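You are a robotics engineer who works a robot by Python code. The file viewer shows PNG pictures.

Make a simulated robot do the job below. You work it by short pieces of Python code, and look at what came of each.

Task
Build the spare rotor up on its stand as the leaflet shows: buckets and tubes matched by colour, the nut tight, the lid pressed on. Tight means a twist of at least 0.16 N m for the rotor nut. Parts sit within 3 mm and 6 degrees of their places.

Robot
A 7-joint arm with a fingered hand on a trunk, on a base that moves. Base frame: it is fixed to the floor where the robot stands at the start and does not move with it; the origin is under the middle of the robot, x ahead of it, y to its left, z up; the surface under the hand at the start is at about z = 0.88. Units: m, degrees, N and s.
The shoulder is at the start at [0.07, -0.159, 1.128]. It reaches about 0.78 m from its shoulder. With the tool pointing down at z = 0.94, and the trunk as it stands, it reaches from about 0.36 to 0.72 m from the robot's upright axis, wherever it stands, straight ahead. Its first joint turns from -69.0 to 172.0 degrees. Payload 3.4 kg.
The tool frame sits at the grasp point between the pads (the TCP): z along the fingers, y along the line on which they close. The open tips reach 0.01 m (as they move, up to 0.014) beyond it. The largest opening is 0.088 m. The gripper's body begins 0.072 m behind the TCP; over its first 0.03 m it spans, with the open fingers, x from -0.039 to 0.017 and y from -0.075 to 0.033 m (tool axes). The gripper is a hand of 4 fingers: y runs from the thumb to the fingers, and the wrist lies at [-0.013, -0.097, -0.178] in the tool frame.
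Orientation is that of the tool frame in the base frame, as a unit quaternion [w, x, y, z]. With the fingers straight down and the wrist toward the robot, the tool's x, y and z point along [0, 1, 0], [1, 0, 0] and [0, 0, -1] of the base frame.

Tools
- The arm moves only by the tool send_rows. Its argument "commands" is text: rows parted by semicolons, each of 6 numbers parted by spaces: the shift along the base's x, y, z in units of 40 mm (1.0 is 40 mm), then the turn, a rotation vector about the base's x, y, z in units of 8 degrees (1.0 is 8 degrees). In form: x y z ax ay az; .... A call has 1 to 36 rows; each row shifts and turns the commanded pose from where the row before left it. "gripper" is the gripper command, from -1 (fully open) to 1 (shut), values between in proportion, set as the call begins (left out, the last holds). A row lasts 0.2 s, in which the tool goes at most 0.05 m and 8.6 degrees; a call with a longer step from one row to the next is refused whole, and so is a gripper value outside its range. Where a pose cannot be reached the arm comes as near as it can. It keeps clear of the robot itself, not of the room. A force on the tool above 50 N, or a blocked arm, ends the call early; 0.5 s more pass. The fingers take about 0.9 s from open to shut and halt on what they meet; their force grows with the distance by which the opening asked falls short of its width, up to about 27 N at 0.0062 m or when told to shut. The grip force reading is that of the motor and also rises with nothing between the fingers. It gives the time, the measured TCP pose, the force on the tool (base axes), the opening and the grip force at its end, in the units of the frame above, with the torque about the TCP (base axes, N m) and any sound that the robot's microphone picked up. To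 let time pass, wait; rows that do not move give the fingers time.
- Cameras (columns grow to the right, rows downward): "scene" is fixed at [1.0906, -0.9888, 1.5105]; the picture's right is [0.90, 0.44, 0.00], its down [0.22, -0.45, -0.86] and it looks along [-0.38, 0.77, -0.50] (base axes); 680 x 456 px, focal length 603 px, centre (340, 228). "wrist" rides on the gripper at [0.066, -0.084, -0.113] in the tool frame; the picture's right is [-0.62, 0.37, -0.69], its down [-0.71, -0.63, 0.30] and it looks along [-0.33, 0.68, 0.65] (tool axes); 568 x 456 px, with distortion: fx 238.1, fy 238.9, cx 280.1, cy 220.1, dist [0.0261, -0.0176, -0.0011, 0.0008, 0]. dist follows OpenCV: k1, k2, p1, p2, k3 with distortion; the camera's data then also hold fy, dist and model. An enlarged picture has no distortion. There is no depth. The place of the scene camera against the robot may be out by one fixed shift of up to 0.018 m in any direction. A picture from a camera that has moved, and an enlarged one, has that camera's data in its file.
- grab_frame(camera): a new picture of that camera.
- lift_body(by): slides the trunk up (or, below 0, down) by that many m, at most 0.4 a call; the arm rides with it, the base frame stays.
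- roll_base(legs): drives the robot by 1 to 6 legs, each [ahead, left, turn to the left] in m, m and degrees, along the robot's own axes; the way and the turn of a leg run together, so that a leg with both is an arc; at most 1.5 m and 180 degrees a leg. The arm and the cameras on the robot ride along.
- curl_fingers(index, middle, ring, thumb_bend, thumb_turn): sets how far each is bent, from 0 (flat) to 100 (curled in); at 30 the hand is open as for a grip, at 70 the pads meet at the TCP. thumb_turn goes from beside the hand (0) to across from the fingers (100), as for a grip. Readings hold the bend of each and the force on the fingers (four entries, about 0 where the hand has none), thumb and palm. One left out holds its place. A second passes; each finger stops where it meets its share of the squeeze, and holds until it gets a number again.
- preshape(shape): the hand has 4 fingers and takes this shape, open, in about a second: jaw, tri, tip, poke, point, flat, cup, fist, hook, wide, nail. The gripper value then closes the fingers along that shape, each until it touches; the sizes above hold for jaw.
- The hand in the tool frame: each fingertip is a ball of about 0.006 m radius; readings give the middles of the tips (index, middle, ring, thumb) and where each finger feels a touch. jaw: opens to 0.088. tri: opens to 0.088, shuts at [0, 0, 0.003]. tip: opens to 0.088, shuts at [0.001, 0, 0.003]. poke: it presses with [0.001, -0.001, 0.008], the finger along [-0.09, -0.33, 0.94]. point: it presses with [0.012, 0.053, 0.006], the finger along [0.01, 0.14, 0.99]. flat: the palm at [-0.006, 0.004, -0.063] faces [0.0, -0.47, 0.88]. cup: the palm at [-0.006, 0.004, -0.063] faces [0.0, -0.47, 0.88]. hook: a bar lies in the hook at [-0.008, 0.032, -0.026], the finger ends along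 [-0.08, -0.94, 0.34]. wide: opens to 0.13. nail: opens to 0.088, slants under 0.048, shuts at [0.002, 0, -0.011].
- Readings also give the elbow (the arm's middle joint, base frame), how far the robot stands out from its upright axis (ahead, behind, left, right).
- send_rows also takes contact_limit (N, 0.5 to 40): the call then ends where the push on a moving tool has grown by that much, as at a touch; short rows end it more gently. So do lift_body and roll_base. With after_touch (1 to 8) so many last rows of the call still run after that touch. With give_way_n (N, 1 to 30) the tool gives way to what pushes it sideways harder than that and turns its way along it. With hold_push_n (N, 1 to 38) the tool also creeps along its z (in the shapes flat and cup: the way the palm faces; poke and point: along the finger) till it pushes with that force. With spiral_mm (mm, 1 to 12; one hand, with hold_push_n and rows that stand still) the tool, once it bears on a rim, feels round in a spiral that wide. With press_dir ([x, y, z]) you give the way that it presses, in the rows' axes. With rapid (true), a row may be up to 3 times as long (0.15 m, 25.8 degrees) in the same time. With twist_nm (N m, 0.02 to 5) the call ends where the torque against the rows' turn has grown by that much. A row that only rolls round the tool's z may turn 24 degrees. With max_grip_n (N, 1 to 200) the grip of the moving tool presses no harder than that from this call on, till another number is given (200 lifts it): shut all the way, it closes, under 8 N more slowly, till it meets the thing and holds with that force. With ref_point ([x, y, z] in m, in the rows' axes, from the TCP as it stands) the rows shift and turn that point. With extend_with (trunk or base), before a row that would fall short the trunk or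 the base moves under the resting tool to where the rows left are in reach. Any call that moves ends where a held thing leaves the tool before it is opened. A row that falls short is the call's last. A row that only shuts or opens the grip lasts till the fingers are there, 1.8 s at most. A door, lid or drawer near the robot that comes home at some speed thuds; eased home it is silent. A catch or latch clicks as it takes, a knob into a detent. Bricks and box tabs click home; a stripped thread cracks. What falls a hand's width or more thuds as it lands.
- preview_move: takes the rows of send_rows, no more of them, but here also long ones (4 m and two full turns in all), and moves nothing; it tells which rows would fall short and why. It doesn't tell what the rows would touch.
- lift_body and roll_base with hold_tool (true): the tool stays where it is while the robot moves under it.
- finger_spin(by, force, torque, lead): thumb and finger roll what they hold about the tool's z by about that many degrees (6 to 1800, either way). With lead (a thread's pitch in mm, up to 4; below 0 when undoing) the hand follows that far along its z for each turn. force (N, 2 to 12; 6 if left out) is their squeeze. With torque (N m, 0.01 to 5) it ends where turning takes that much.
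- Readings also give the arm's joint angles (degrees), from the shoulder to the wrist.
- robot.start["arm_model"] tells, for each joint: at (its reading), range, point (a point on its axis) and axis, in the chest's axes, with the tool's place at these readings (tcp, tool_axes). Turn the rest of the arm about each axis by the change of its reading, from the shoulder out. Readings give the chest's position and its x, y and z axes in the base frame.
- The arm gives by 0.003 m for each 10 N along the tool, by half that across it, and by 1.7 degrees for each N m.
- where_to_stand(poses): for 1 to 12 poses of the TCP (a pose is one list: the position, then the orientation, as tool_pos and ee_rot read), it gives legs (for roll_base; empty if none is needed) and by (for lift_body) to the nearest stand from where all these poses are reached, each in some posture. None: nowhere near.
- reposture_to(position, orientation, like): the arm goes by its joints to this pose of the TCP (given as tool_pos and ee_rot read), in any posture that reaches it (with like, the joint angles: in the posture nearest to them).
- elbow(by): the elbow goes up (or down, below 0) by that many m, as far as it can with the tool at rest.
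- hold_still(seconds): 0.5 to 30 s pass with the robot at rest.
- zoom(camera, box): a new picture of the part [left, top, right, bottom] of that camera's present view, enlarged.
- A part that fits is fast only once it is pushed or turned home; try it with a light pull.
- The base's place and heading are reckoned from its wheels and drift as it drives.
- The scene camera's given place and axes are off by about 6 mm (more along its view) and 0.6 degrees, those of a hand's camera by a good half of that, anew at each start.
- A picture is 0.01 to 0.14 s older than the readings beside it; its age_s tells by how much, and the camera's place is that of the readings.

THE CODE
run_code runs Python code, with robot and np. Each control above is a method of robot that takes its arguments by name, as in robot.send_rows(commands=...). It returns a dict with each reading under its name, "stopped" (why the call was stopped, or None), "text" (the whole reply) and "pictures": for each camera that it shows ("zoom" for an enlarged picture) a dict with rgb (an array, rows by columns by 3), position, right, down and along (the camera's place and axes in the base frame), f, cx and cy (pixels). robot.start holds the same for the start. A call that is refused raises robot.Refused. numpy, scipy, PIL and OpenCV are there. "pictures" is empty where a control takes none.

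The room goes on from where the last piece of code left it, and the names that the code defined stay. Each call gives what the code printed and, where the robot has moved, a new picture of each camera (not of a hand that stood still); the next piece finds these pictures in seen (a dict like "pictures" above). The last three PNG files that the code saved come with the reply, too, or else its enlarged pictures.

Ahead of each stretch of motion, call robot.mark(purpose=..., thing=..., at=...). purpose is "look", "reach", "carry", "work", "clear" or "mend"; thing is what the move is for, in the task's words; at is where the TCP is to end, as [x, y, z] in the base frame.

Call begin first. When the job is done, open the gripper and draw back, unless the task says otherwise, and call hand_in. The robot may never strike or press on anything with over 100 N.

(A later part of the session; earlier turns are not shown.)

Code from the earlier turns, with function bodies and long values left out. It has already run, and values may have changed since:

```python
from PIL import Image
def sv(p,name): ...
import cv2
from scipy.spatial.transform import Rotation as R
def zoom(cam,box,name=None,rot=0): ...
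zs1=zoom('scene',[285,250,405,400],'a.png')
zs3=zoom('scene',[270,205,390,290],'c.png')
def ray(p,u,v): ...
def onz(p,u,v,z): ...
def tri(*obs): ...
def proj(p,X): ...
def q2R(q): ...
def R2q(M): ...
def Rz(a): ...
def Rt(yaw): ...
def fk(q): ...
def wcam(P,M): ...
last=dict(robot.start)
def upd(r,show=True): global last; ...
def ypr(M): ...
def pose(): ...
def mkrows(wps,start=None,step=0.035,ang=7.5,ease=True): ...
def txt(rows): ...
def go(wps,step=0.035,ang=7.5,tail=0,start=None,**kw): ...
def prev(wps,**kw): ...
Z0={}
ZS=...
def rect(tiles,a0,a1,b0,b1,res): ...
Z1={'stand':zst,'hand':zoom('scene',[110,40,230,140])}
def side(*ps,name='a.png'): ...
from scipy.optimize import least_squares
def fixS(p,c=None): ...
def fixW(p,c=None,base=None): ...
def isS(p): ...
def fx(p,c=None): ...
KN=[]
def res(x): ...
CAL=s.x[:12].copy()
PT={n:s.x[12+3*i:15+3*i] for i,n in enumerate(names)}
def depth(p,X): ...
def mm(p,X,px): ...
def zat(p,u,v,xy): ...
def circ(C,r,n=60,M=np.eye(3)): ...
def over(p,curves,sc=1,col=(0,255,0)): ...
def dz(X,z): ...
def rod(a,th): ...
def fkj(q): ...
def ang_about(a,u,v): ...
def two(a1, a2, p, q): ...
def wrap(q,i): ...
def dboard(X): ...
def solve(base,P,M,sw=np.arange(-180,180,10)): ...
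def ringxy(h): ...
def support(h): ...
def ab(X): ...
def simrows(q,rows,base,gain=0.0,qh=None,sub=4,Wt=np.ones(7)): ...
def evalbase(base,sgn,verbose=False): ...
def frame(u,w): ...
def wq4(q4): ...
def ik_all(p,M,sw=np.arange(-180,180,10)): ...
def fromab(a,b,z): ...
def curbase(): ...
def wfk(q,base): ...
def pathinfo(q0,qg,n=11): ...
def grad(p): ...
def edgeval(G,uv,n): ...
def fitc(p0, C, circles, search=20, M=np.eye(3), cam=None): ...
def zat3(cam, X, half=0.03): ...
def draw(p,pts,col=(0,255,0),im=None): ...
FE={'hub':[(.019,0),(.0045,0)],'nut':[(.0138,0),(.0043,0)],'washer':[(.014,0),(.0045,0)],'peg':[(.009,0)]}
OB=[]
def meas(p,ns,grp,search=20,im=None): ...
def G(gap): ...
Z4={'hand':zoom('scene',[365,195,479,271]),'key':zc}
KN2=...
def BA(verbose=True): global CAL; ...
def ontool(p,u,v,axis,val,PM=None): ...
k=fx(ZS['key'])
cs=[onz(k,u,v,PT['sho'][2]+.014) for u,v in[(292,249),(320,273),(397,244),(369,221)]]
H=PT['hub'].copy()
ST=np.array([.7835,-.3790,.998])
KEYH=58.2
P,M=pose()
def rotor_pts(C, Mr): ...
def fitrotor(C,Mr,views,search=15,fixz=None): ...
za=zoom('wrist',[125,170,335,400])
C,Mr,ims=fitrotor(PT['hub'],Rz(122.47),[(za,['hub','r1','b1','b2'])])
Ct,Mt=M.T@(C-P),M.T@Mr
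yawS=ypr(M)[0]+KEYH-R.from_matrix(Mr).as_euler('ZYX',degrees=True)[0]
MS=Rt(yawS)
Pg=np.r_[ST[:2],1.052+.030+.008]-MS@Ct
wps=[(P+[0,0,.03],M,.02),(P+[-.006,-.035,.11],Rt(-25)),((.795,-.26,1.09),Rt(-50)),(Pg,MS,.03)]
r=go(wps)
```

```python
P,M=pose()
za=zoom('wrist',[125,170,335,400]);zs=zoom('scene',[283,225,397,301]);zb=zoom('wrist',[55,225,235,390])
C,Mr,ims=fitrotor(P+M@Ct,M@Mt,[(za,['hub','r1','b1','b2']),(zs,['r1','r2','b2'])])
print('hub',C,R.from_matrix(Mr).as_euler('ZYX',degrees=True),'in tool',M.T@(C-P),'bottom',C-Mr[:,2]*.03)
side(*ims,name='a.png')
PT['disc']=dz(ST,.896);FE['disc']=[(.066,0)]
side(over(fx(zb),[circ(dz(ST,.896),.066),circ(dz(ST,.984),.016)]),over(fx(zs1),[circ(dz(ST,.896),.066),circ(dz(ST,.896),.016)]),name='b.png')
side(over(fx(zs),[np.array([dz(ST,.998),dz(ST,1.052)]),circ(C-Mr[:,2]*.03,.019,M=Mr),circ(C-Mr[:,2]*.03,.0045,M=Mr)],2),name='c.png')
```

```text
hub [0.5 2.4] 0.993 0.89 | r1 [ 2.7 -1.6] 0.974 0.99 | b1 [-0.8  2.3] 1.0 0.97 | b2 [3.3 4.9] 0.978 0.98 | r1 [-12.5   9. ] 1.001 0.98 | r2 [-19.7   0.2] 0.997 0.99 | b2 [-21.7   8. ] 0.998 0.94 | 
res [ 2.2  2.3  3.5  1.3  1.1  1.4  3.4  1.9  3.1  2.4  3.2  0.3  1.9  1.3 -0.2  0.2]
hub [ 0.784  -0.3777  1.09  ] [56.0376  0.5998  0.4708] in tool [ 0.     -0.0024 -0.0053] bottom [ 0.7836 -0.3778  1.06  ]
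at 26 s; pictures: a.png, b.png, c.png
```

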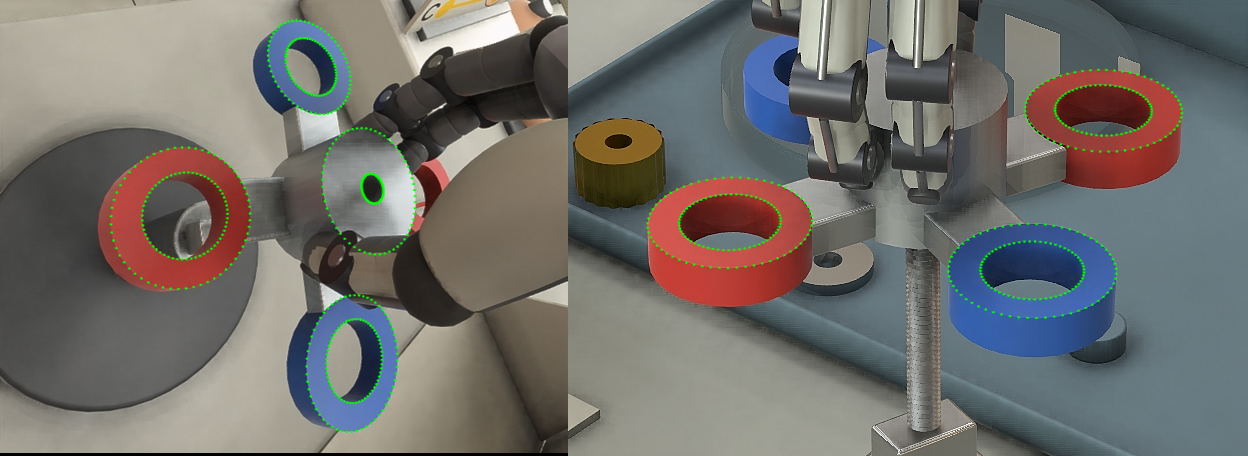

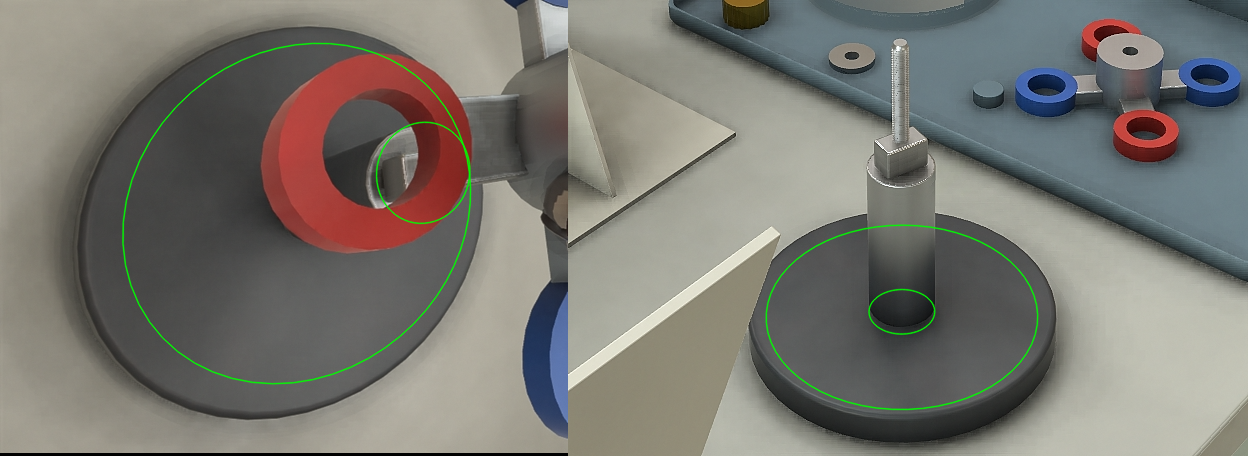

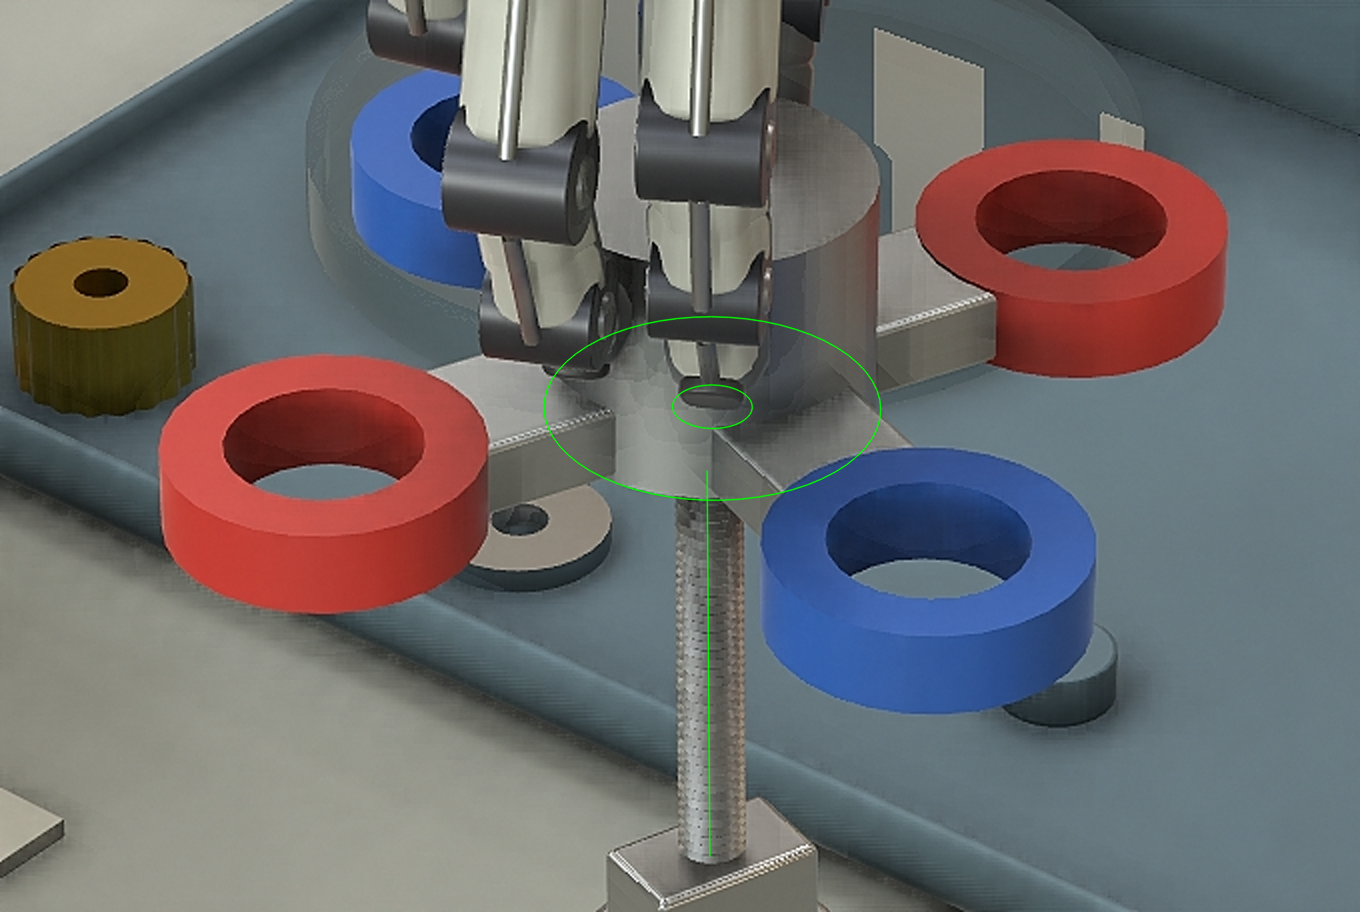

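```python
PT['disc']=dz(ST,.898);FE['disc']=[(.0738,0),(.075,-.016)]
i1=meas(zs1,['disc'],'S',8);i2=meas(zb,['disc'],'W',14);i3=meas(Z1['stand'],['disc'],'W0',14)
side(i1,i2,i3,name='a.png')
zc=zoom('wrist',[140,250,235,326]);i4=meas(zc,['sho'],'W',22);side(i4,name='b.png')
```

```text
disc S [333.6 305. ] [ 0.2 -2.8] 0.996 0.62
disc W [323.8 198.5] [-4.   1.5] 1.005 0.38
disc W0 [333.1 253.9] [ 7.7 -1.5] 0.992 0.46
sho W [330.6 223.3] [-4.5 -0.2] 1.005 0.27
at 26 s; pictures: a.png, b.png
```

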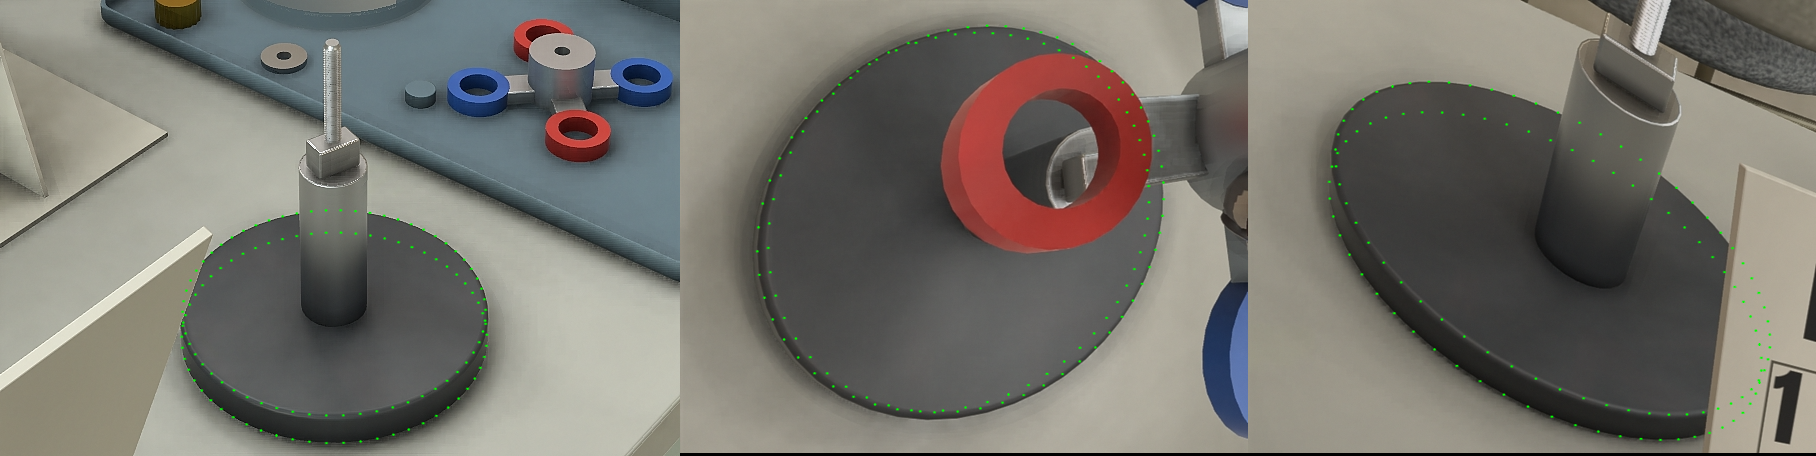

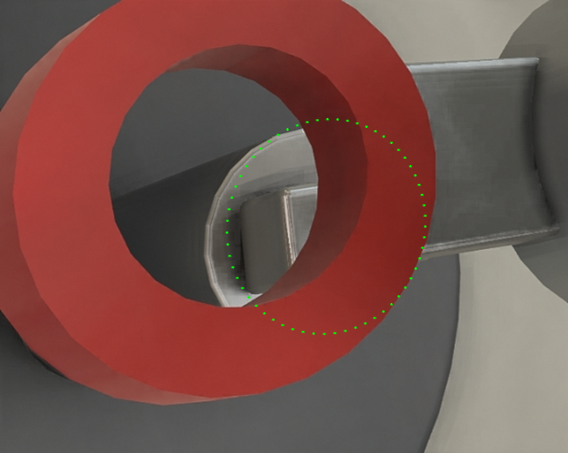

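```python
OB.pop()
def fitpts(p,C,r_,pts):
    U=proj(fx(p),circ(C,r_,720));pts=np.array(pts,float)
    s=least_squares(lambda d:np.linalg.norm(U[None]+d-pts[:,None],axis=2).min(1)+1e-3,[-15.,5.],diff_step=1e-2);print(s.x,s.fun.round(1));return proj(fx(p),C)+s.x
uv=fitpts(zc,PT['sho'],.0158,[(300,130),(255,148),(223,179),(208,215),(207,255),(219,303)]);OB.append(('sho',zc,uv,'Wm'))
d=rotor_pts(C,Mr)
for p,ns,g in[(za,['hub','r1','b1','b2'],'W'),(zs,['r1','r2','b2'],'S')]:
    for n in ns:
        uv,s,ok,cv=fitc(p,d[n],FE[n],10,M=Mr);OB.append((n+'H',p,uv,g))
for n in d: PT[n+'H']=d[n].copy()
PH=pose()
EXTRA=[]
def ex_rot(Xs):
    h=Xs['hubH'];r1,r2,b1,b2=[Xs[n+'H'] for n in('r1','r2','b1','b2')];c=(r1+r2+b1+b2)/4;u=(r1-r2)/.096;v=(b1-b2)/.096
    return np.r_[(r1+r2-b1-b2)/1e-4,(np.linalg.norm(u)-1)/.001,(np.linalg.norm(v)-1)/.001,u@v/.001,(h-c-np.cross(u,v)*.02)/1e-4,((PH[1].T@(h-PH[0]))[:2]-[.0008,-.002])/.0008,
       (Xs['disc']-Xs['sho'])[:2]/.0003,((Xs['k1']-Xs['sho'])[2]-.014)/.0005,(np.linalg.norm(Xs['r1']-Xs['r2'])-.096)/.0001,(np.linalg.norm(Xs['b1']-Xs['b2'])-.096)/.0001]
EXTRA.append(ex_rot)
import inspect
def BA(verbose=True,sp=.0006,sr=.002):
    global CAL,POFF
    ns=sorted(set(o[0] for o in OB));keys=sorted(set(tuple(np.round(o[1]['position'],3)) for o in OB if o[3][0]=='W'))
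    def cam(p,g,x):
        c=fx(p,x[:12])
        if g[0]=='W':
            e=x[16+6*keys.index(tuple(np.round(p['position'],3))):][:6];Q=R.from_rotvec(e[3:]).as_matrix();pos=c['position']+e[:3]
            if g[:2]=='W0':
                Qb=R.from_rotvec([0,0,x[15]]).as_matrix();pos=Qb@pos+x[12:15];Q=Qb@Q
            c['position']=pos
            for k_ in('right','down','along'): c[k_]=Q@c[k_]
        return c
    n0=16+6*len(keys)
    def f(x,rep=False):
        c=x[:12];o=[c[:3]/.012,c[3:6]/np.radians(.45),c[6:9]/.0025,c[9:]/np.radians(.25),x[12:16]/[.005,.005,.001,.01],(x[16:n0].reshape(-1,6)/[sp,sp,sp,sr,sr,sr]).ravel()]
        Xs={n:x[n0+3*i:n0+3+3*i] for i,n in enumerate(ns)};cc={}
        for n,p,uv,g in OB:
            if id(p) not in cc: cc[id(p)]=cam(p,g,x)
            e=proj(cc[id(p)],Xs[n])-uv;o.append(e/(3 if g[-1]=='m' else 1.5 if n in('disc','sho') else .5))
            if rep and np.abs(e).max()>1.2: print(n,g,e.round(1),end='; ')
        for p,X,uv,s in KN2: o.append((proj(fx(p,c),X)-uv)/s)
        for p,X,uv,s in KN: o.append((proj(fx(p,c),R.from_rotvec([0,0,x[15]]).apply(X)+x[12:15])-uv)/s)
        for g in (['B0','B1','B2','B3'],['T0','T1','T2','T3'],['r1','r2','b1','b2']):
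            z=np.array([Xs[n][2] for n in g]);o.append((z-z.mean())/.0001)
        o.append((Xs['hub']-np.mean([Xs[n] for n in['r1','r2','b1','b2']],0))[:2]/.0001)
        for e in EXTRA: o.append(e(Xs))
        return np.concatenate(o)
    x0=np.r_[CAL,np.zeros(n0-12),np.concatenate([PT[n] for n in ns])]
    s=least_squares(f,x0,loss='soft_l1',f_scale=2,x_scale=1e-3);f(s.x,True);CAL=s.x[:12].copy()
    print('\ncost',s.cost,CAL[:3],np.degrees(CAL[3:6]),CAL[6:9],np.degrees(CAL[9:]),'old base',s.x[12:16])
    for k_,e in zip(keys,s.x[16:n0].reshape(-1,6)*[1e3,1e3,1e3,57,57,57]): print(np.array(k_),e.round(2))
    for i,n in enumerate(ns):
        X=s.x[n0+3*i:n0+3+3*i].copy()
        if verbose: print(n,X,((X-PT[n])*1000).round(1))
        PT[n]=X
BA()
print('rotor heading',np.degrees(np.arctan2(*(PT['r1H']-PT['r2H'])[1::-1])),'in tool',PH[1].T@(PT['hubH']-PH[0]))
```

```text
[-25.1499  13.2853] [1.2 0.5 0.7 0.2 2.1 1.5]
sho W0 [-0.5  2.6]; k1 W0m [ 1.9 -5. ]; k2 Sm [-1.7  0.4]; k1 Wm [-2.4  1.4]; sho Wm [ 3.9 -2.8]; 
cost 19.95940766398639 [ 0.005   0.0041 -0.0116] [0.1516 0.6103 0.8403] [0.0002 0.0008 0.0029] [ 0.3331 -0.0842  0.2011] old base [-0.0006  0.0008 -0.0001  0.0019]
[ 0.441 -0.098  1.206] [-0.29 -0.21  0.59 -0.02 -0.08 -0.05]
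[ 0.444 -0.15   1.282] [ 0.02  0.25 -0.19  0.08  0.05  0.04]
[0.716 0.145 1.222] [ 0.01  0.07 -0.1   0.03  0.01 -0.01]
[ 0.745 -0.062  1.079] [ 0.2   0.28 -0.64  0.12 -0.02  0.04]
[ 0.831 -0.283  1.196] [-0.27 -0.57  0.23 -0.07  0.02  0.  ]
B0 [0.5994 0.0275 0.9825] [ 0.1  0.4 -0.3]
B1 [0.6484 0.0181 0.9825] [ 0.1  0.4 -0.3]
B2 [0.6975 0.0087 0.9825] [ 0.1  0.5 -0.3]
B3 [ 0.7466 -0.0007  0.9825] [ 0.1  0.5 -0.3]
T0 [ 0.8007 -0.0111  1.002 ] [ 0.2  0.7 -0.5]
T1 [ 0.8465 -0.0197  1.002 ] [ 0.1  0.7 -0.5]
T2 [ 0.8925 -0.0286  1.002 ] [ 0.1  0.8 -0.5]
T3 [ 0.9386 -0.0373  1.002 ] [ 0.1  0.8 -0.5]
b1 [ 0.7717 -0.1676  0.8948] [ 0.3  0.9 -0.6]
b1H [ 0.7446 -0.3516  1.0708] [ 0.7 -0.6  0.4]
b2 [ 0.8526 -0.116   0.8948] [ 0.2  1.  -0.6]
b2H [ 0.8246 -0.4047  1.0696] [ 1.1 -0.1  0.1]
corner [ 0.5861 -0.266   1.1457] [ 0.6  0.9 -0.9]
disc [ 0.7841 -0.3776  0.899 ] [0.6 1.4 1. ]
hub [ 0.8122 -0.1418  0.9148] [ 0.2  0.9 -0.6]
hubH [ 0.7849 -0.3781  1.0902] [ 0.9 -0.5  0.3]
k1 [ 0.7734 -0.3827  0.9967] [ 0.6  1.8 -1.4]
k2 [ 0.7845 -0.3653  0.9969] [ 0.6  1.8 -1.3]
knob [ 0.6331 -0.0758  0.9202] [ 0.2  0.6 -0.4]
nut [ 0.5697 -0.1686  0.9009] [ 0.4  0.6 -0.5]
peg [ 0.742  -0.1831  0.8926] [ 0.4  0.9 -0.6]
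r1 [ 0.7864 -0.1013  0.8947] [ 0.2  0.9 -0.6]
r1H [ 0.8112 -0.3381  1.0698] [ 0.6 -0.2  0.4]
r2 [ 0.838  -0.1822  0.8948] [ 0.3  1.  -0.6]
r2H [ 0.7581 -0.4181  1.0706] [ 1.2 -0.6  0.1]
sho [ 0.7841 -0.3774  0.9826] [ 0.6  1.9 -1.4]
washer [ 0.6521 -0.1828  0.8888] [ 0.4  0.8 -0.5]
rotor heading 56.429695461728116 in tool [ 0.0008 -0.0017 -0.0055]
at 26 s; pictures: none, as the robot has not moved
```

```python
ST=np.array([.7841,-.3775,.9826]);KEYH=58.3
P,M=pose();Ct=M.T@(PT['hubH']-P)
dR=R.from_rotvec(np.radians([0,-.6,1.9])).as_matrix();M2=dR@M
Pg=np.r_[ST[:2],1.083]-M2@Ct
Pend=Pg.copy();Pend[2]-=(1.083-1.0126)+.002
rows=mkrows([(Pg,M2)],step=.008)+mkrows([(Pend,M2)],start=(Pg,M2),step=.005,ease=False)
r=upd(robot.send_rows(commands=txt(rows),contact_limit=5));print(Pend,r['text'][:200])
zoom('scene',[283,255,397,331],'a.png')
```

```text
t 30.2 stop None P [0.7817, -0.3791, 1.007] yaw/tilt [-75.5  -0.1   0.6] F [0.9, -0.5, 2.9] T [-0.01, -0.03, -0.02] gap 0.0269 grip 16.0 ff [9.8, 8.0, 0.0, 0.0, 16.1, 0.1] q [123.5, 63.5, -99.0, 81.6, 62.0, -35.0, 16.6] elb [0.6007, -0.0443, 1.2702]
[ 0.7838 -0.3794  1.0051] time_s: 30.2
tool_pos: [0.7817, -0.3791, 1.007]
ee_rot: [0.0, 0.992, 0.126, 0.005]
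force: [0.9, -0.5, 2.9]
wrist_torque: [-0.01, -0.03, -0.02]
finger_gap: 0.0269
grip_force: 16.0
shape: tri
bend: [58.
at 30 s; pictures: scene, wrist, a.png
```

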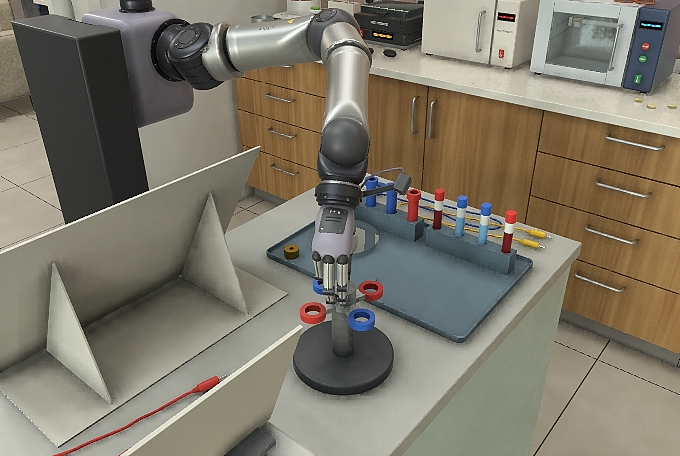

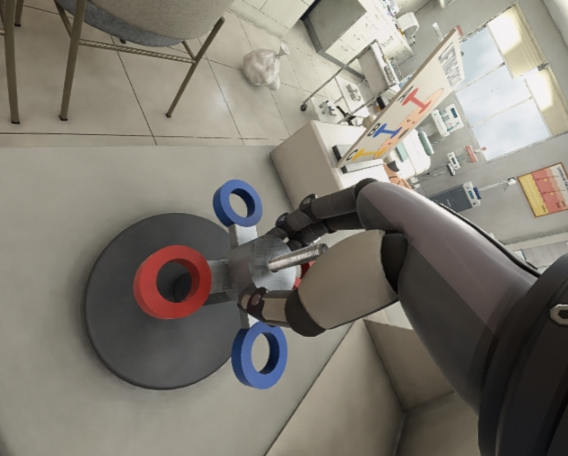

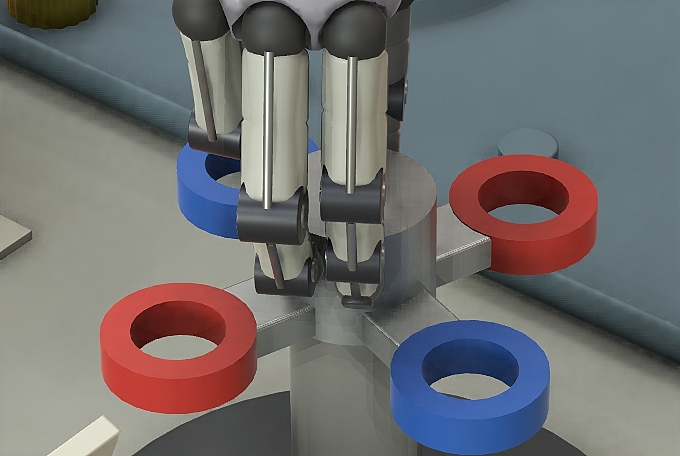

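```python
zs=zoom('scene',[283,255,397,331]);za=zoom('wrist',[125,170,335,400])
C,Mr,ims=fitrotor(dz(ST,1.0126),Rz(58.3),[(za,['r1','b1','b2']),(zs,['r1','r2','b2'])])
print('hub',C,R.from_matrix(Mr).as_euler('ZYX',degrees=True))
z3=fx(zs3);zn=fx(Z0['nut'])
# rim crest: same line seen in both pictures
for zz in(.888,.890,.892,.894):
    print(zz,'S',[ab(onz(z3,u,v,zz))[:2] for u,v in[(60,283),(300,408),(60,203),(200,119)]],'W',[ab(onz(zn,u,v,zz))[:2] for u,v in[(230,425),(500,185)]])
print(ab(PT['nut']),ab(PT['washer']),ab(PT['knob']))
cur=[np.array([fromab(a_,-.0715,.892) for a_ in(.55,.7)]),np.array([fromab(.5615,b_,.892) for b_ in(-.08,.1)])]
side(over(z3,cur),over(zn,cur),name='a.png')
```

```text
r1 [-3.   2.1] 1.004 0.95 | b1 [ 0.2 -2.1] 0.992 0.94 | b2 [-4.4 -1.9] 1.003 0.97 | r1 [-1.7 -3.7] 0.991 0.93 | r2 [ 2.3 -0.4] 0.995 0.99 | b2 [ 3.9 -3.8] 0.993 0.95 | 
res [ 1.6  0.9  0.7  1.5  2.3  0.8  1.5  1.1  1.3  0.4  1.   0.4 -0.1 -0.1]
hub [ 0.7843 -0.377   1.0129] [59.2772  0.1312 -0.274 ]
0.888 S [array([ 0.581, -0.069]), array([ 0.6964, -0.0742]), array([ 0.543 , -0.0304]), array([0.5413, 0.0471])] W [array([ 0.6006, -0.0726]), array([ 0.7103, -0.0728])]
0.89 S [array([ 0.5833, -0.0712]), array([ 0.6983, -0.0763]), array([ 0.5454, -0.0327]), array([0.5437, 0.0445])] W [array([ 0.5997, -0.0721]), array([ 0.7087, -0.0724])]
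0.892 S [array([ 0.5855, -0.0733]), array([ 0.7002, -0.0784]), array([ 0.5478, -0.0349]), array([0.5462, 0.042 ])] W [array([ 0.5987, -0.0717]), array([ 0.7071, -0.072 ])]
0.894 S [array([ 0.5878, -0.0755]), array([ 0.7021, -0.0806]), array([ 0.5502, -0.0372]), array([0.5486, 0.0395])] W [array([ 0.5978, -0.0713]), array([ 0.7055, -0.0715])]
[ 0.5925 -0.0434  0.9009] [ 0.6761 -0.0397  0.8888] [0.6347 0.0608 0.9202]
at 30 s; pictures: a.png
```

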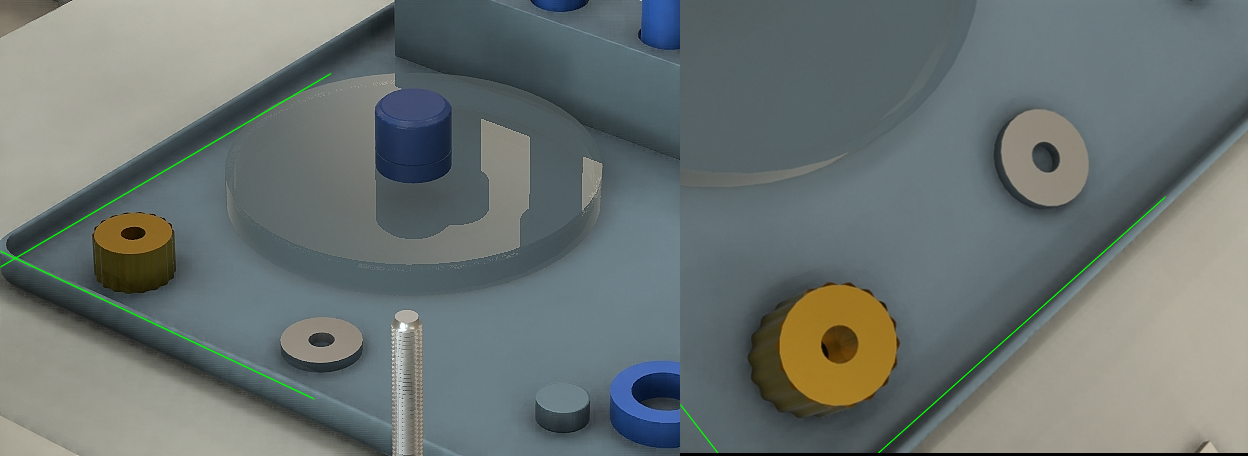

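```python
ROT=dict(C=C,M=Mr)
P,M=pose()
robot.mark(purpose='clear',thing='rotor',at=[float(P[0]),float(P[1]),1.075])
upd(robot.send_rows(commands='0 0 0 0 0 0',gripper=G(.05)))
Wp=PT['washer']
robot.mark(purpose='reach',thing='washer',at=[float(Wp[0]),float(Wp[1]),.889])
wps=[(P+[0,0,.062],M,.022),((.765,-.335,1.085),Rt(-68)),((.69,-.22,1.03),Rt(-42)),((Wp[0],Wp[1],.935),Rt(-28),.028)]
prev(wps);r=go(wps)
r=upd(robot.preshape(shape='nail'));print(r['fingertips'])
```

```text
t 32.6 stop None P [0.7814, -0.3794, 1.0069] yaw/tilt [-75.5   0.    0.6] F [-0.4, 0.7, 0.7] T [-0.02, -0.01, -0.02] gap 0.0504 grip 0.0 ff [0.1, 0.0, 0.0, 0.0, 0.1, 0.0] q [123.6, 63.5, -99.1, 81.6, 62.1, -35.2, 16.5] elb [0.5983, -0.0441, 1.2675]
every row is in reach
fingertips at the last pose, as now bent (base frame): [[0.683, -0.192, 0.929], [0.676, -0.205, 0.93], [0.637, -0.199, 0.98], [0.624, -0.169, 0.93]]
t 36.5 stop None P [0.6518, -0.1841, 0.9316] yaw/tilt [-28.2  -0.1   0.2] F [0.9, 0.0, -0.4] T [0.05, 0.02, -0.01] gap 0.0504 grip 0.2 ff [0.0, 0.1, 0.1, 0.0, 0.0, 0.0] q [116.7, 36.8, -72.0, 136.5, 149.8, -47.3, -100.8] elb [0.5508, 0.0786, 1.2963]
t 37.4 stop None P [0.6514, -0.185, 0.9328] yaw/tilt [-28.2  -0.1   0.2] F [0.0, -0.2, 0.4] T [0.02, -0.01, 0.0] gap 0.0818 grip 0.2 ff [0.0, 0.0, 0.0, 0.0, 0.0, 0.0] q [116.7, 36.9, -72.1, 136.4, 149.6, -47.4, -100.8] elb [0.556, 0.0761, 1.2997]
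[[0.0007, 0.049, 0.0019], [-0.008, -0.0031, -0.0354], [-0.0206, -0.0059, -0.0471], [-0.0003, -0.0489, 0.0012]]
at 37 s; pictures: scene, wrist
```

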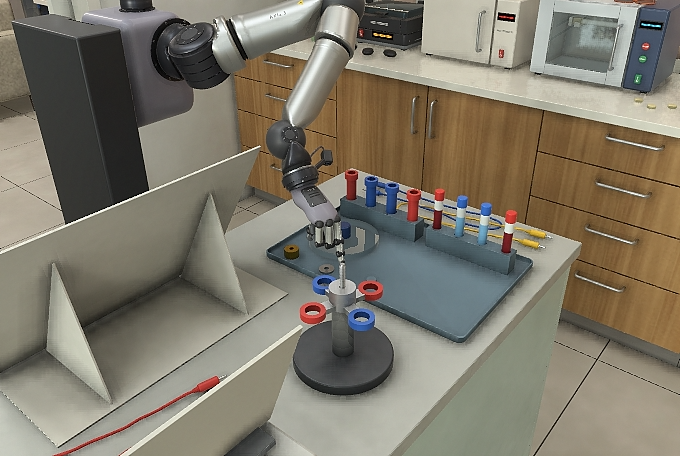

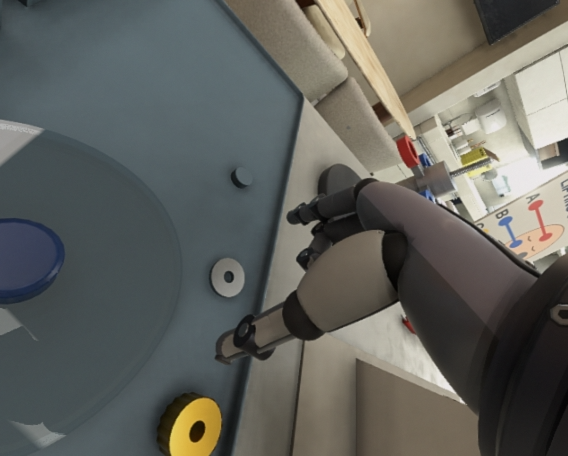

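```python
za=zoom('wrist',[170,235,284,326]);zb=zoom('wrist',[140,370,247,456]);zs=zoom('scene',[283,258,397,334])
i1=meas(za,['washer'],'W',25);i2=meas(zb,['nut'],'W',25)
for n,p in(('washer',za),('nut',zb)):
    uv=[o for o in OB if o[1] is p][0][2];print(n,onz(fx(p),*uv,PT[n][2]),PT[n])
C,Mr,ims=fitrotor(ROT['C'],ROT['M'],[(zs,['hub','r1','r2','b2','b1'])],8)
print('hub',C,R.from_matrix(Mr).as_euler('ZYX',degrees=True));ZS['seated']=zs
side(i1,i2,ims[0],name='a.png');print(last['text'][-700:])
```

```text
washer W [292.5 208.4] [0.3 3. ] 1.001 1.0
nut W [306.2 316.7] [-0.2 10.2] 0.998 0.84
washer [ 0.6516 -0.1829  0.8888] [ 0.6521 -0.1828  0.8888]
nut [ 0.5689 -0.1688  0.9009] [ 0.5697 -0.1686  0.9009]
hub [-2.4 -0.6] 0.999 0.92 | r1 [-3.  -1.4] 0.997 0.96 | r2 [-2.1 -0.3] 0.996 0.99 | b2 [-1.9 -0.6] 0.996 0.97 | b1 [-3.  -1.2] 0.997 0.78 | 
res [-0.  -0.   0.   0.   0.1  0.  -0.   0.  -0.   0.   0.1  0.1]
hub [ 0.7837 -0.3771  1.0129] [59.5129  0.0677 -0.0548]
_rot: [0.0, 0.858, 0.513, 0.002]
force: [0.0, -0.2, 0.4]
wrist_torque: [0.02, -0.01, 0.0]
finger_gap: 0.0818
grip_force: 0.2
shape: nail
bend: [30.0, 90.0, 95.0, 35.0, 98.0]
finger forces: [0.0, 0.0, 0.0, 0.0, 0.0, 0.0]
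fingertips: [[0.0007, 0.049, 0.0019], [-0.008, -0.0031, -0.0354], [-0.0206, -0.0059, -0.0471], [-0.0003, -0.0489, 0.0012]]
joint angles: [116.7, 36.9, -72.1, 136.4, 149.6, -47.4, -100.8]
elbow: [0.556, 0.0761, 1.2997]
trunk travel left (down, up): [-0.834, 0.006]
robot x, y, heading: [0.1554, -0.1078, 77.9]
stands out: [0.333, 0.23, 0.265, 0.557]
chest position: [0.1585, -0.1047, 1.2123]
chest axes: [[0.2101, 0.9777, 0.0001], [-0.9777, 0.2101, 0.0017], [0.0016, -0.0004, 1.0]]
at 40 s; pictures: a.png
```

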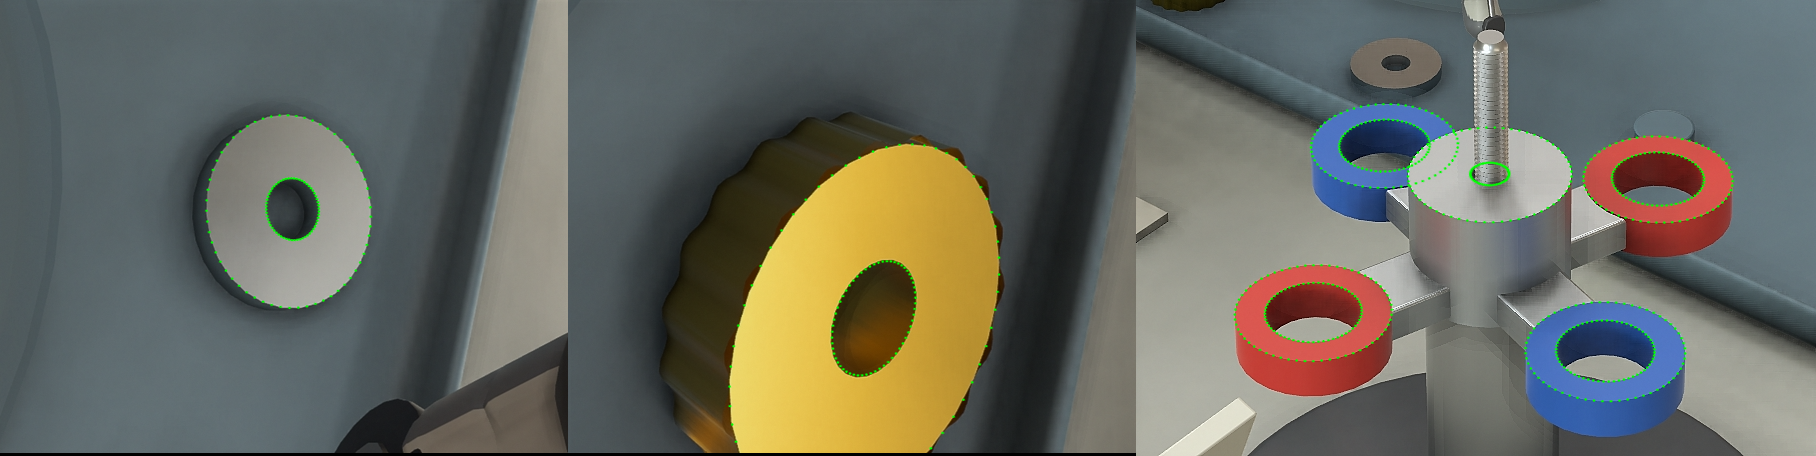

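```python
ROT=dict(C=C,M=Mr)
Wp=np.array([.6517,-.1829,.8888])
r=go([(np.r_[Wp[:2],.908]-Rt(-28)@[.001,0,0],Rt(-28))],step=.008,gripper=G(.040),tail=1);print(r['fingertips'],r['bend'])
zh=zoom('scene',[270,215,384,291],'a.png');PMh=pose()
zoom('wrist',[190,190,360,350],'b.png')
```

```text
t 43.2 stop None P [0.6514, -0.1833, 0.9075] yaw/tilt [-28.    0.1  -0.2] F [-0.4, -0.5, -0.6] T [0.01, -0.04, -0.02] gap 0.0413 grip 0.0 ff [0.2, 0.0, 0.1, 0.0, 0.1, 0.0] q [113.1, 39.4, -66.3, 133.9, 154.5, -47.0, -102.9] elb [0.5589, 0.0722, 1.2796]
[[0.0014, 0.0259, -0.011], [-0.0075, -0.0035, -0.0389], [-0.021, -0.006, -0.0468], [0.0009, -0.0265, -0.0109]] [60.0, 93.0, 95.0, 38.0, 100.0]
at 43 s; pictures: scene, wrist, a.png, b.png
```

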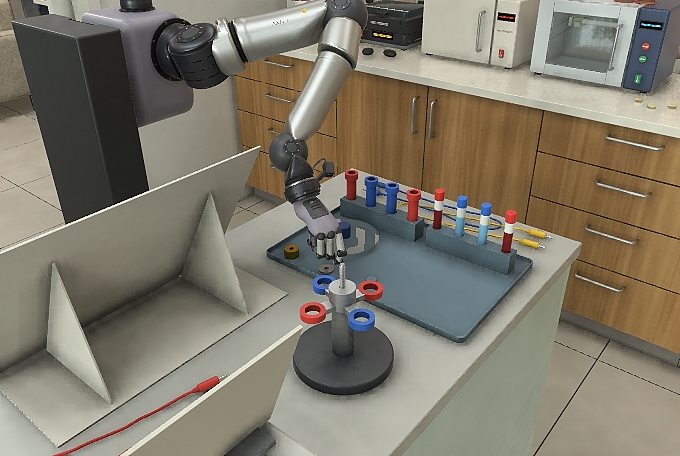

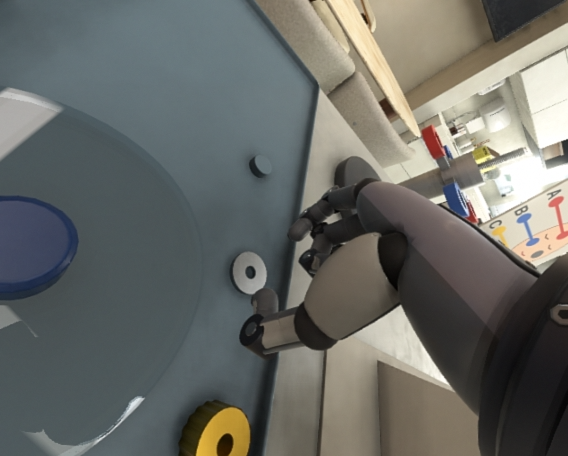

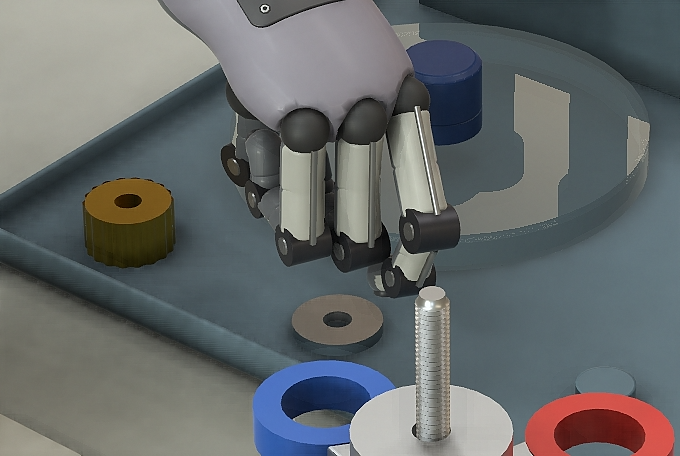

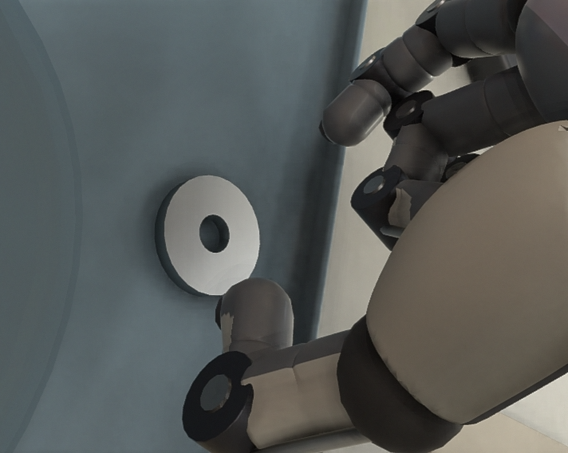

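```python
P,M=pose()
r=go([(np.r_[P[:2]+[0,-.0003],.876],M)],step=.004,contact_limit=3);print(r['fingertips'])
r=upd(robot.send_rows(commands='0 0 0 0 0 0; 0 0 0 0 0 0; 0 0 0 0 0 0; 0 0 0 0 0 0',gripper=1,max_grip_n=5,hold_push_n=3));print(r['fingertips'])
zoom('wrist',[190,190,360,350],'a.png')
```

```text
t 45.8 stop stopped in row 9: the force on the tool changed by as much as was asked; the commanded pose now lies on the row's line, as far along as the tool got P [0.6536, -0.1843, 0.8802] yaw/tilt [-28.2   0.1  -0.2] F [-0.5, -0.4, 1.1] T [-0.02, -0.05, 0.01] gap 0.0402 grip 0.0 ff [1.2, 0.1, 0.1, 0.1, 0.0, 0.1] q [108.8, 43.0, -59.3, 130.3, 160.6, -47.2, -106.3] elb [0.5672, 0.0648, 1.261]
[[0.0014, 0.0259, -0.011], [-0.0075, -0.0035, -0.0389], [-0.021, -0.006, -0.0468], [0.0012, -0.0251, -0.0119]]
t 48.0 stop None P [0.6519, -0.1817, 0.88] yaw/tilt [-28.2   0.3  -0.2] F [-0.7, 0.2, 2.7] T [0.02, -0.02, -0.03] gap 0.0223 grip 4.6 ff [6.9, 0.1, 0.0, 0.1, 7.6, 0.0] q [108.8, 43.0, -59.4, 130.4, 160.3, -47.2, -106.2] elb [0.5681, 0.0649, 1.2601]
[[0.0021, 0.0174, -0.0098], [-0.0077, -0.0033, -0.0477], [-0.021, -0.0055, -0.0533], [0.0022, -0.0189, -0.012]]
at 48 s; pictures: scene, wrist, a.png
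```

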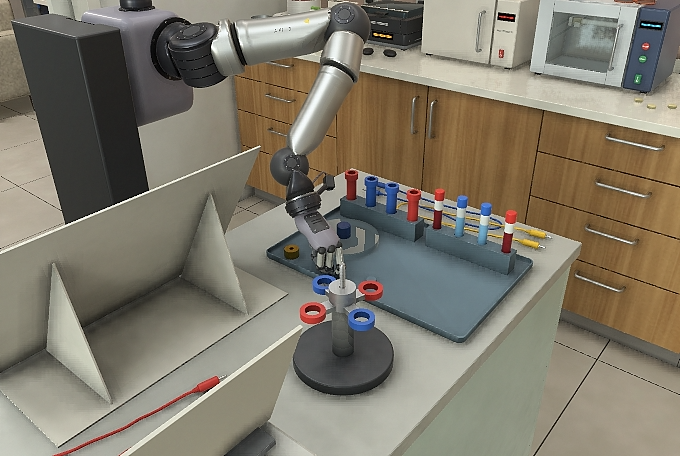

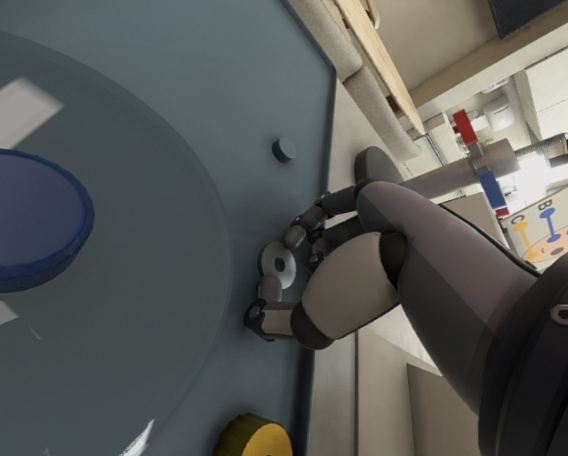

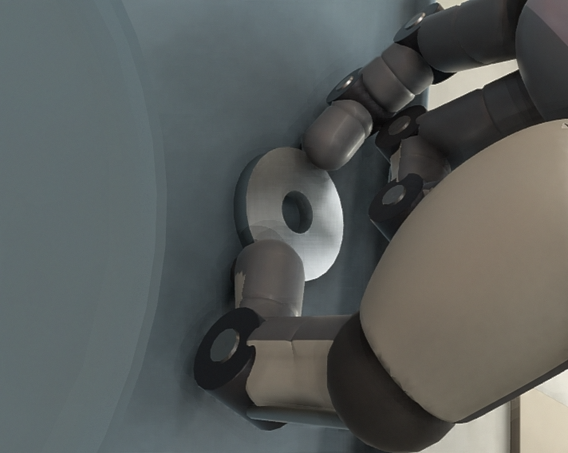

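```python
robot.mark(purpose='carry',thing='washer',at=[float(ST[0]),float(ST[1]),1.04])
r=upd(robot.send_rows(commands='0 0 .2 0 0 0; 0 0 .2 0 0 0; 0 0 .2 0 0 0; 0 0 .2 0 0 0'));print(r['fingertips'])
za=zoom('wrist',[225,222,339,313],'a.png');zs=zoom('scene',[270,215,384,291],'b.png')
```

```text
t 49.3 stop None P [0.6522, -0.1839, 0.9117] yaw/tilt [-28.2   0.1  -0.2] F [-0.1, 0.0, 0.5] T [0.03, 0.01, -0.05] gap 0.0225 grip 3.2 ff [4.0, 0.0, 0.0, 0.1, 4.1, 0.0] q [112.9, 38.9, -66.7, 134.0, 153.7, -47.1, -101.9] elb [0.5583, 0.0755, 1.2807]
[[0.0017, 0.0153, -0.0094], [-0.0074, -0.0029, -0.0461], [-0.0209, -0.0049, -0.0523], [0.0021, -0.0189, -0.0112]]
at 49 s; pictures: scene, wrist, a.png, b.png
```

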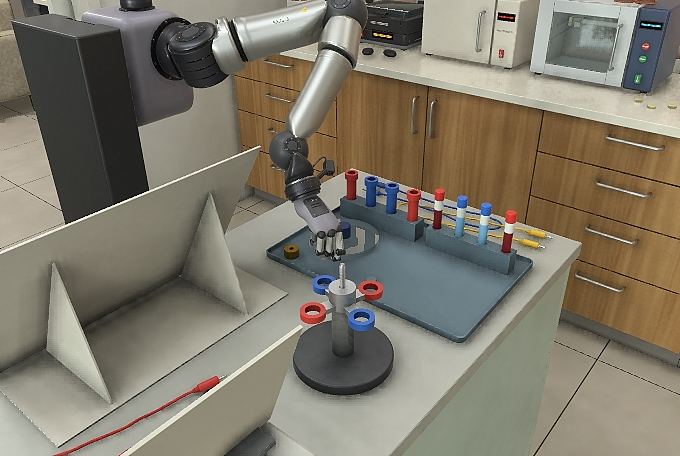

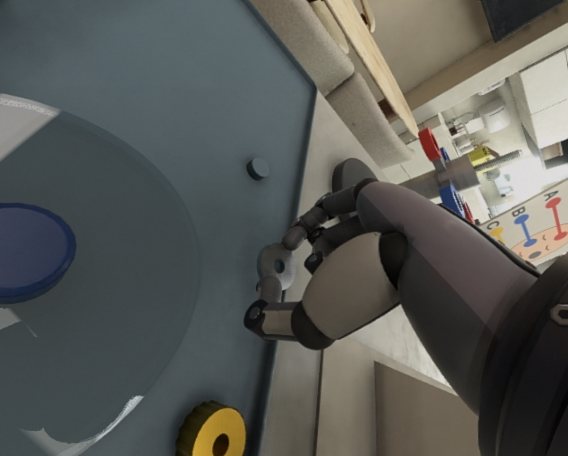

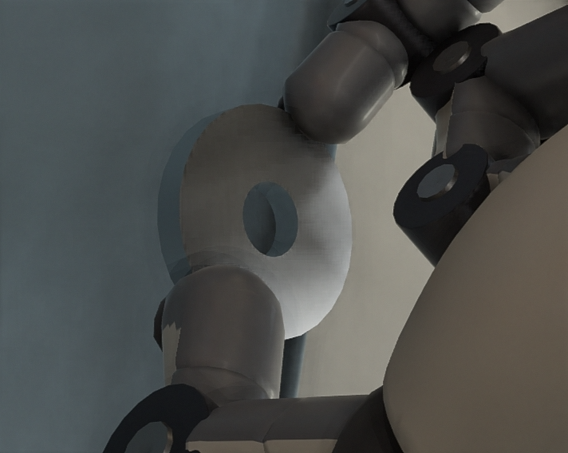

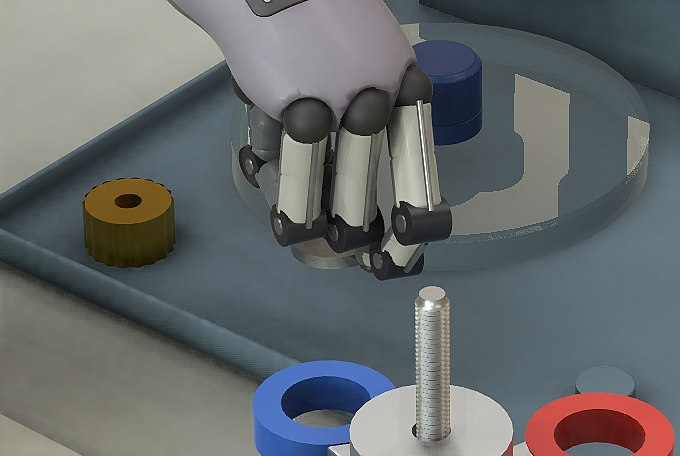

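```python
def fitpose(views,C,Mo,circles,search=20,tiltprior=.15,iters=(5,3,2,1.5),verbose=True):
    # 5-dof fit of coaxial circles in one or more pictures
    C=np.array(C,float);Mo=Mo.copy();M0=Mo.copy()
    def cur(p,C,Mo):
        U=[];N=[]
        for r_,dz_ in circles:
            uv=proj(p,circ(C+Mo[:,2]*dz_,r_,73,Mo))[:-1];t=np.roll(uv,-1,0)-np.roll(uv,1,0);n=np.stack([t[:,1],-t[:,0]],1);n/=np.linalg.norm(n,axis=1)[:,None];U.append(uv);N.append(n)
        return np.vstack(U),np.vstack(N)
    cams=[fx(p) for p in views];ds=[fitc(p,C,circles,search,M=Mo)[0]-proj(c,C) for p,c in zip(views,cams)]
    for w in iters:
        data=[]
        for p,c,d in zip(views,cams,ds):
            U,N=cur(c,C,Mo);U=U+d;tt=np.linspace(-w,w,31);E=edgeval(grad(p),U[:,None]+tt[None,:,None]*N[:,None],N[:,None]);i=E.argmax(1);ok=(i>0)&(i<30)&(E.max(1)>2.0)
            data.append((c,U+tt[i][:,None]*N,N,ok))
        ds=[0*d for d in ds]
        def f(x):
            Mn=R.from_rotvec([x[3],x[4],0]).as_matrix()@Mo
            return np.concatenate([((cur(c,C+x[:3],Mn)[0]-pts)*N).sum(1)[ok] for c,pts,N,ok in data]+[(Mn[:2,2]-M0[:2,2])/tiltprior])
        x=least_squares(f,np.zeros(5),loss='soft_l1',f_scale=.4,x_scale=[1e-3]*3+[.03]*2).x;C=C+x[:3];Mo=R.from_rotvec([x[3],x[4],0]).as_matrix()@Mo
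    ims=[draw(p,cur(c,C,Mo)[0]) for p,c in zip(views,cams)]
    if verbose: print('inliers',[round(d[3].mean(),2) for d in data],'rms',np.sqrt(np.mean(f(x)**2)).round(2))
    return C,Mo,ims
P,M=pose()
C,Mo,ims=fitpose([za],P+M@[.002,-.002,-.009],np.eye(3),FE['washer'],30)
Ct=M.T@(C-P);nt=M.T@Mo[:,2];print('in tool',Ct,nt);side(*ims,name='a.png')
k=fx(ZS['seated']);STUD=zat(k,354,36,ST);print('stud top',STUD)
MS=Rt(-80);Pg=np.r_[ST[:2],1.0505+.004+.007]-MS@Ct;print(Pg)
wps=[(P+[.004,-.004,.05],Rt(-32),.022),((.70,-.25,1.05),Rt(-55),.03),((.76,-.345,1.066),Rt(-75),.03),(Pg,MS,.02)]
prev(wps);r=go(wps,tail=1);print(r['fingertips'])
```

```text
inliers [np.float64(0.88)] rms 0.38
in tool [-0.0001 -0.0005 -0.0074] [-0.0096 -0.0536 -0.9985]
stud top [ 0.7843 -0.3774  1.0513]
[ 0.7843 -0.378   1.0541]
every row is in reach
fingertips at the last pose, as now bent (base frame): [[0.79, -0.392, 1.063], [0.777, -0.375, 1.099], [0.763, -0.377, 1.105], [0.783, -0.358, 1.064]]
t 53.0 stop None P [0.7846, -0.3766, 1.052] yaw/tilt [-79.6  -0.1   0.1] F [-0.1, 0.3, -0.5] T [0.01, -0.04, 0.01] gap 0.0221 grip 3.2 ff [3.0, 0.0, 0.0, 0.1, 2.9, 0.0] q [117.8, 62.0, -103.5, 79.1, 62.1, -46.0, 22.2] elb [0.5985, -0.0314, 1.2676]
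[[0.0017, 0.0153, -0.0094], [-0.0072, -0.0028, -0.045], [-0.0216, -0.0052, -0.0515], [0.0007, -0.0192, -0.0112]]
at 53 s; pictures: scene, wrist, a.png
```

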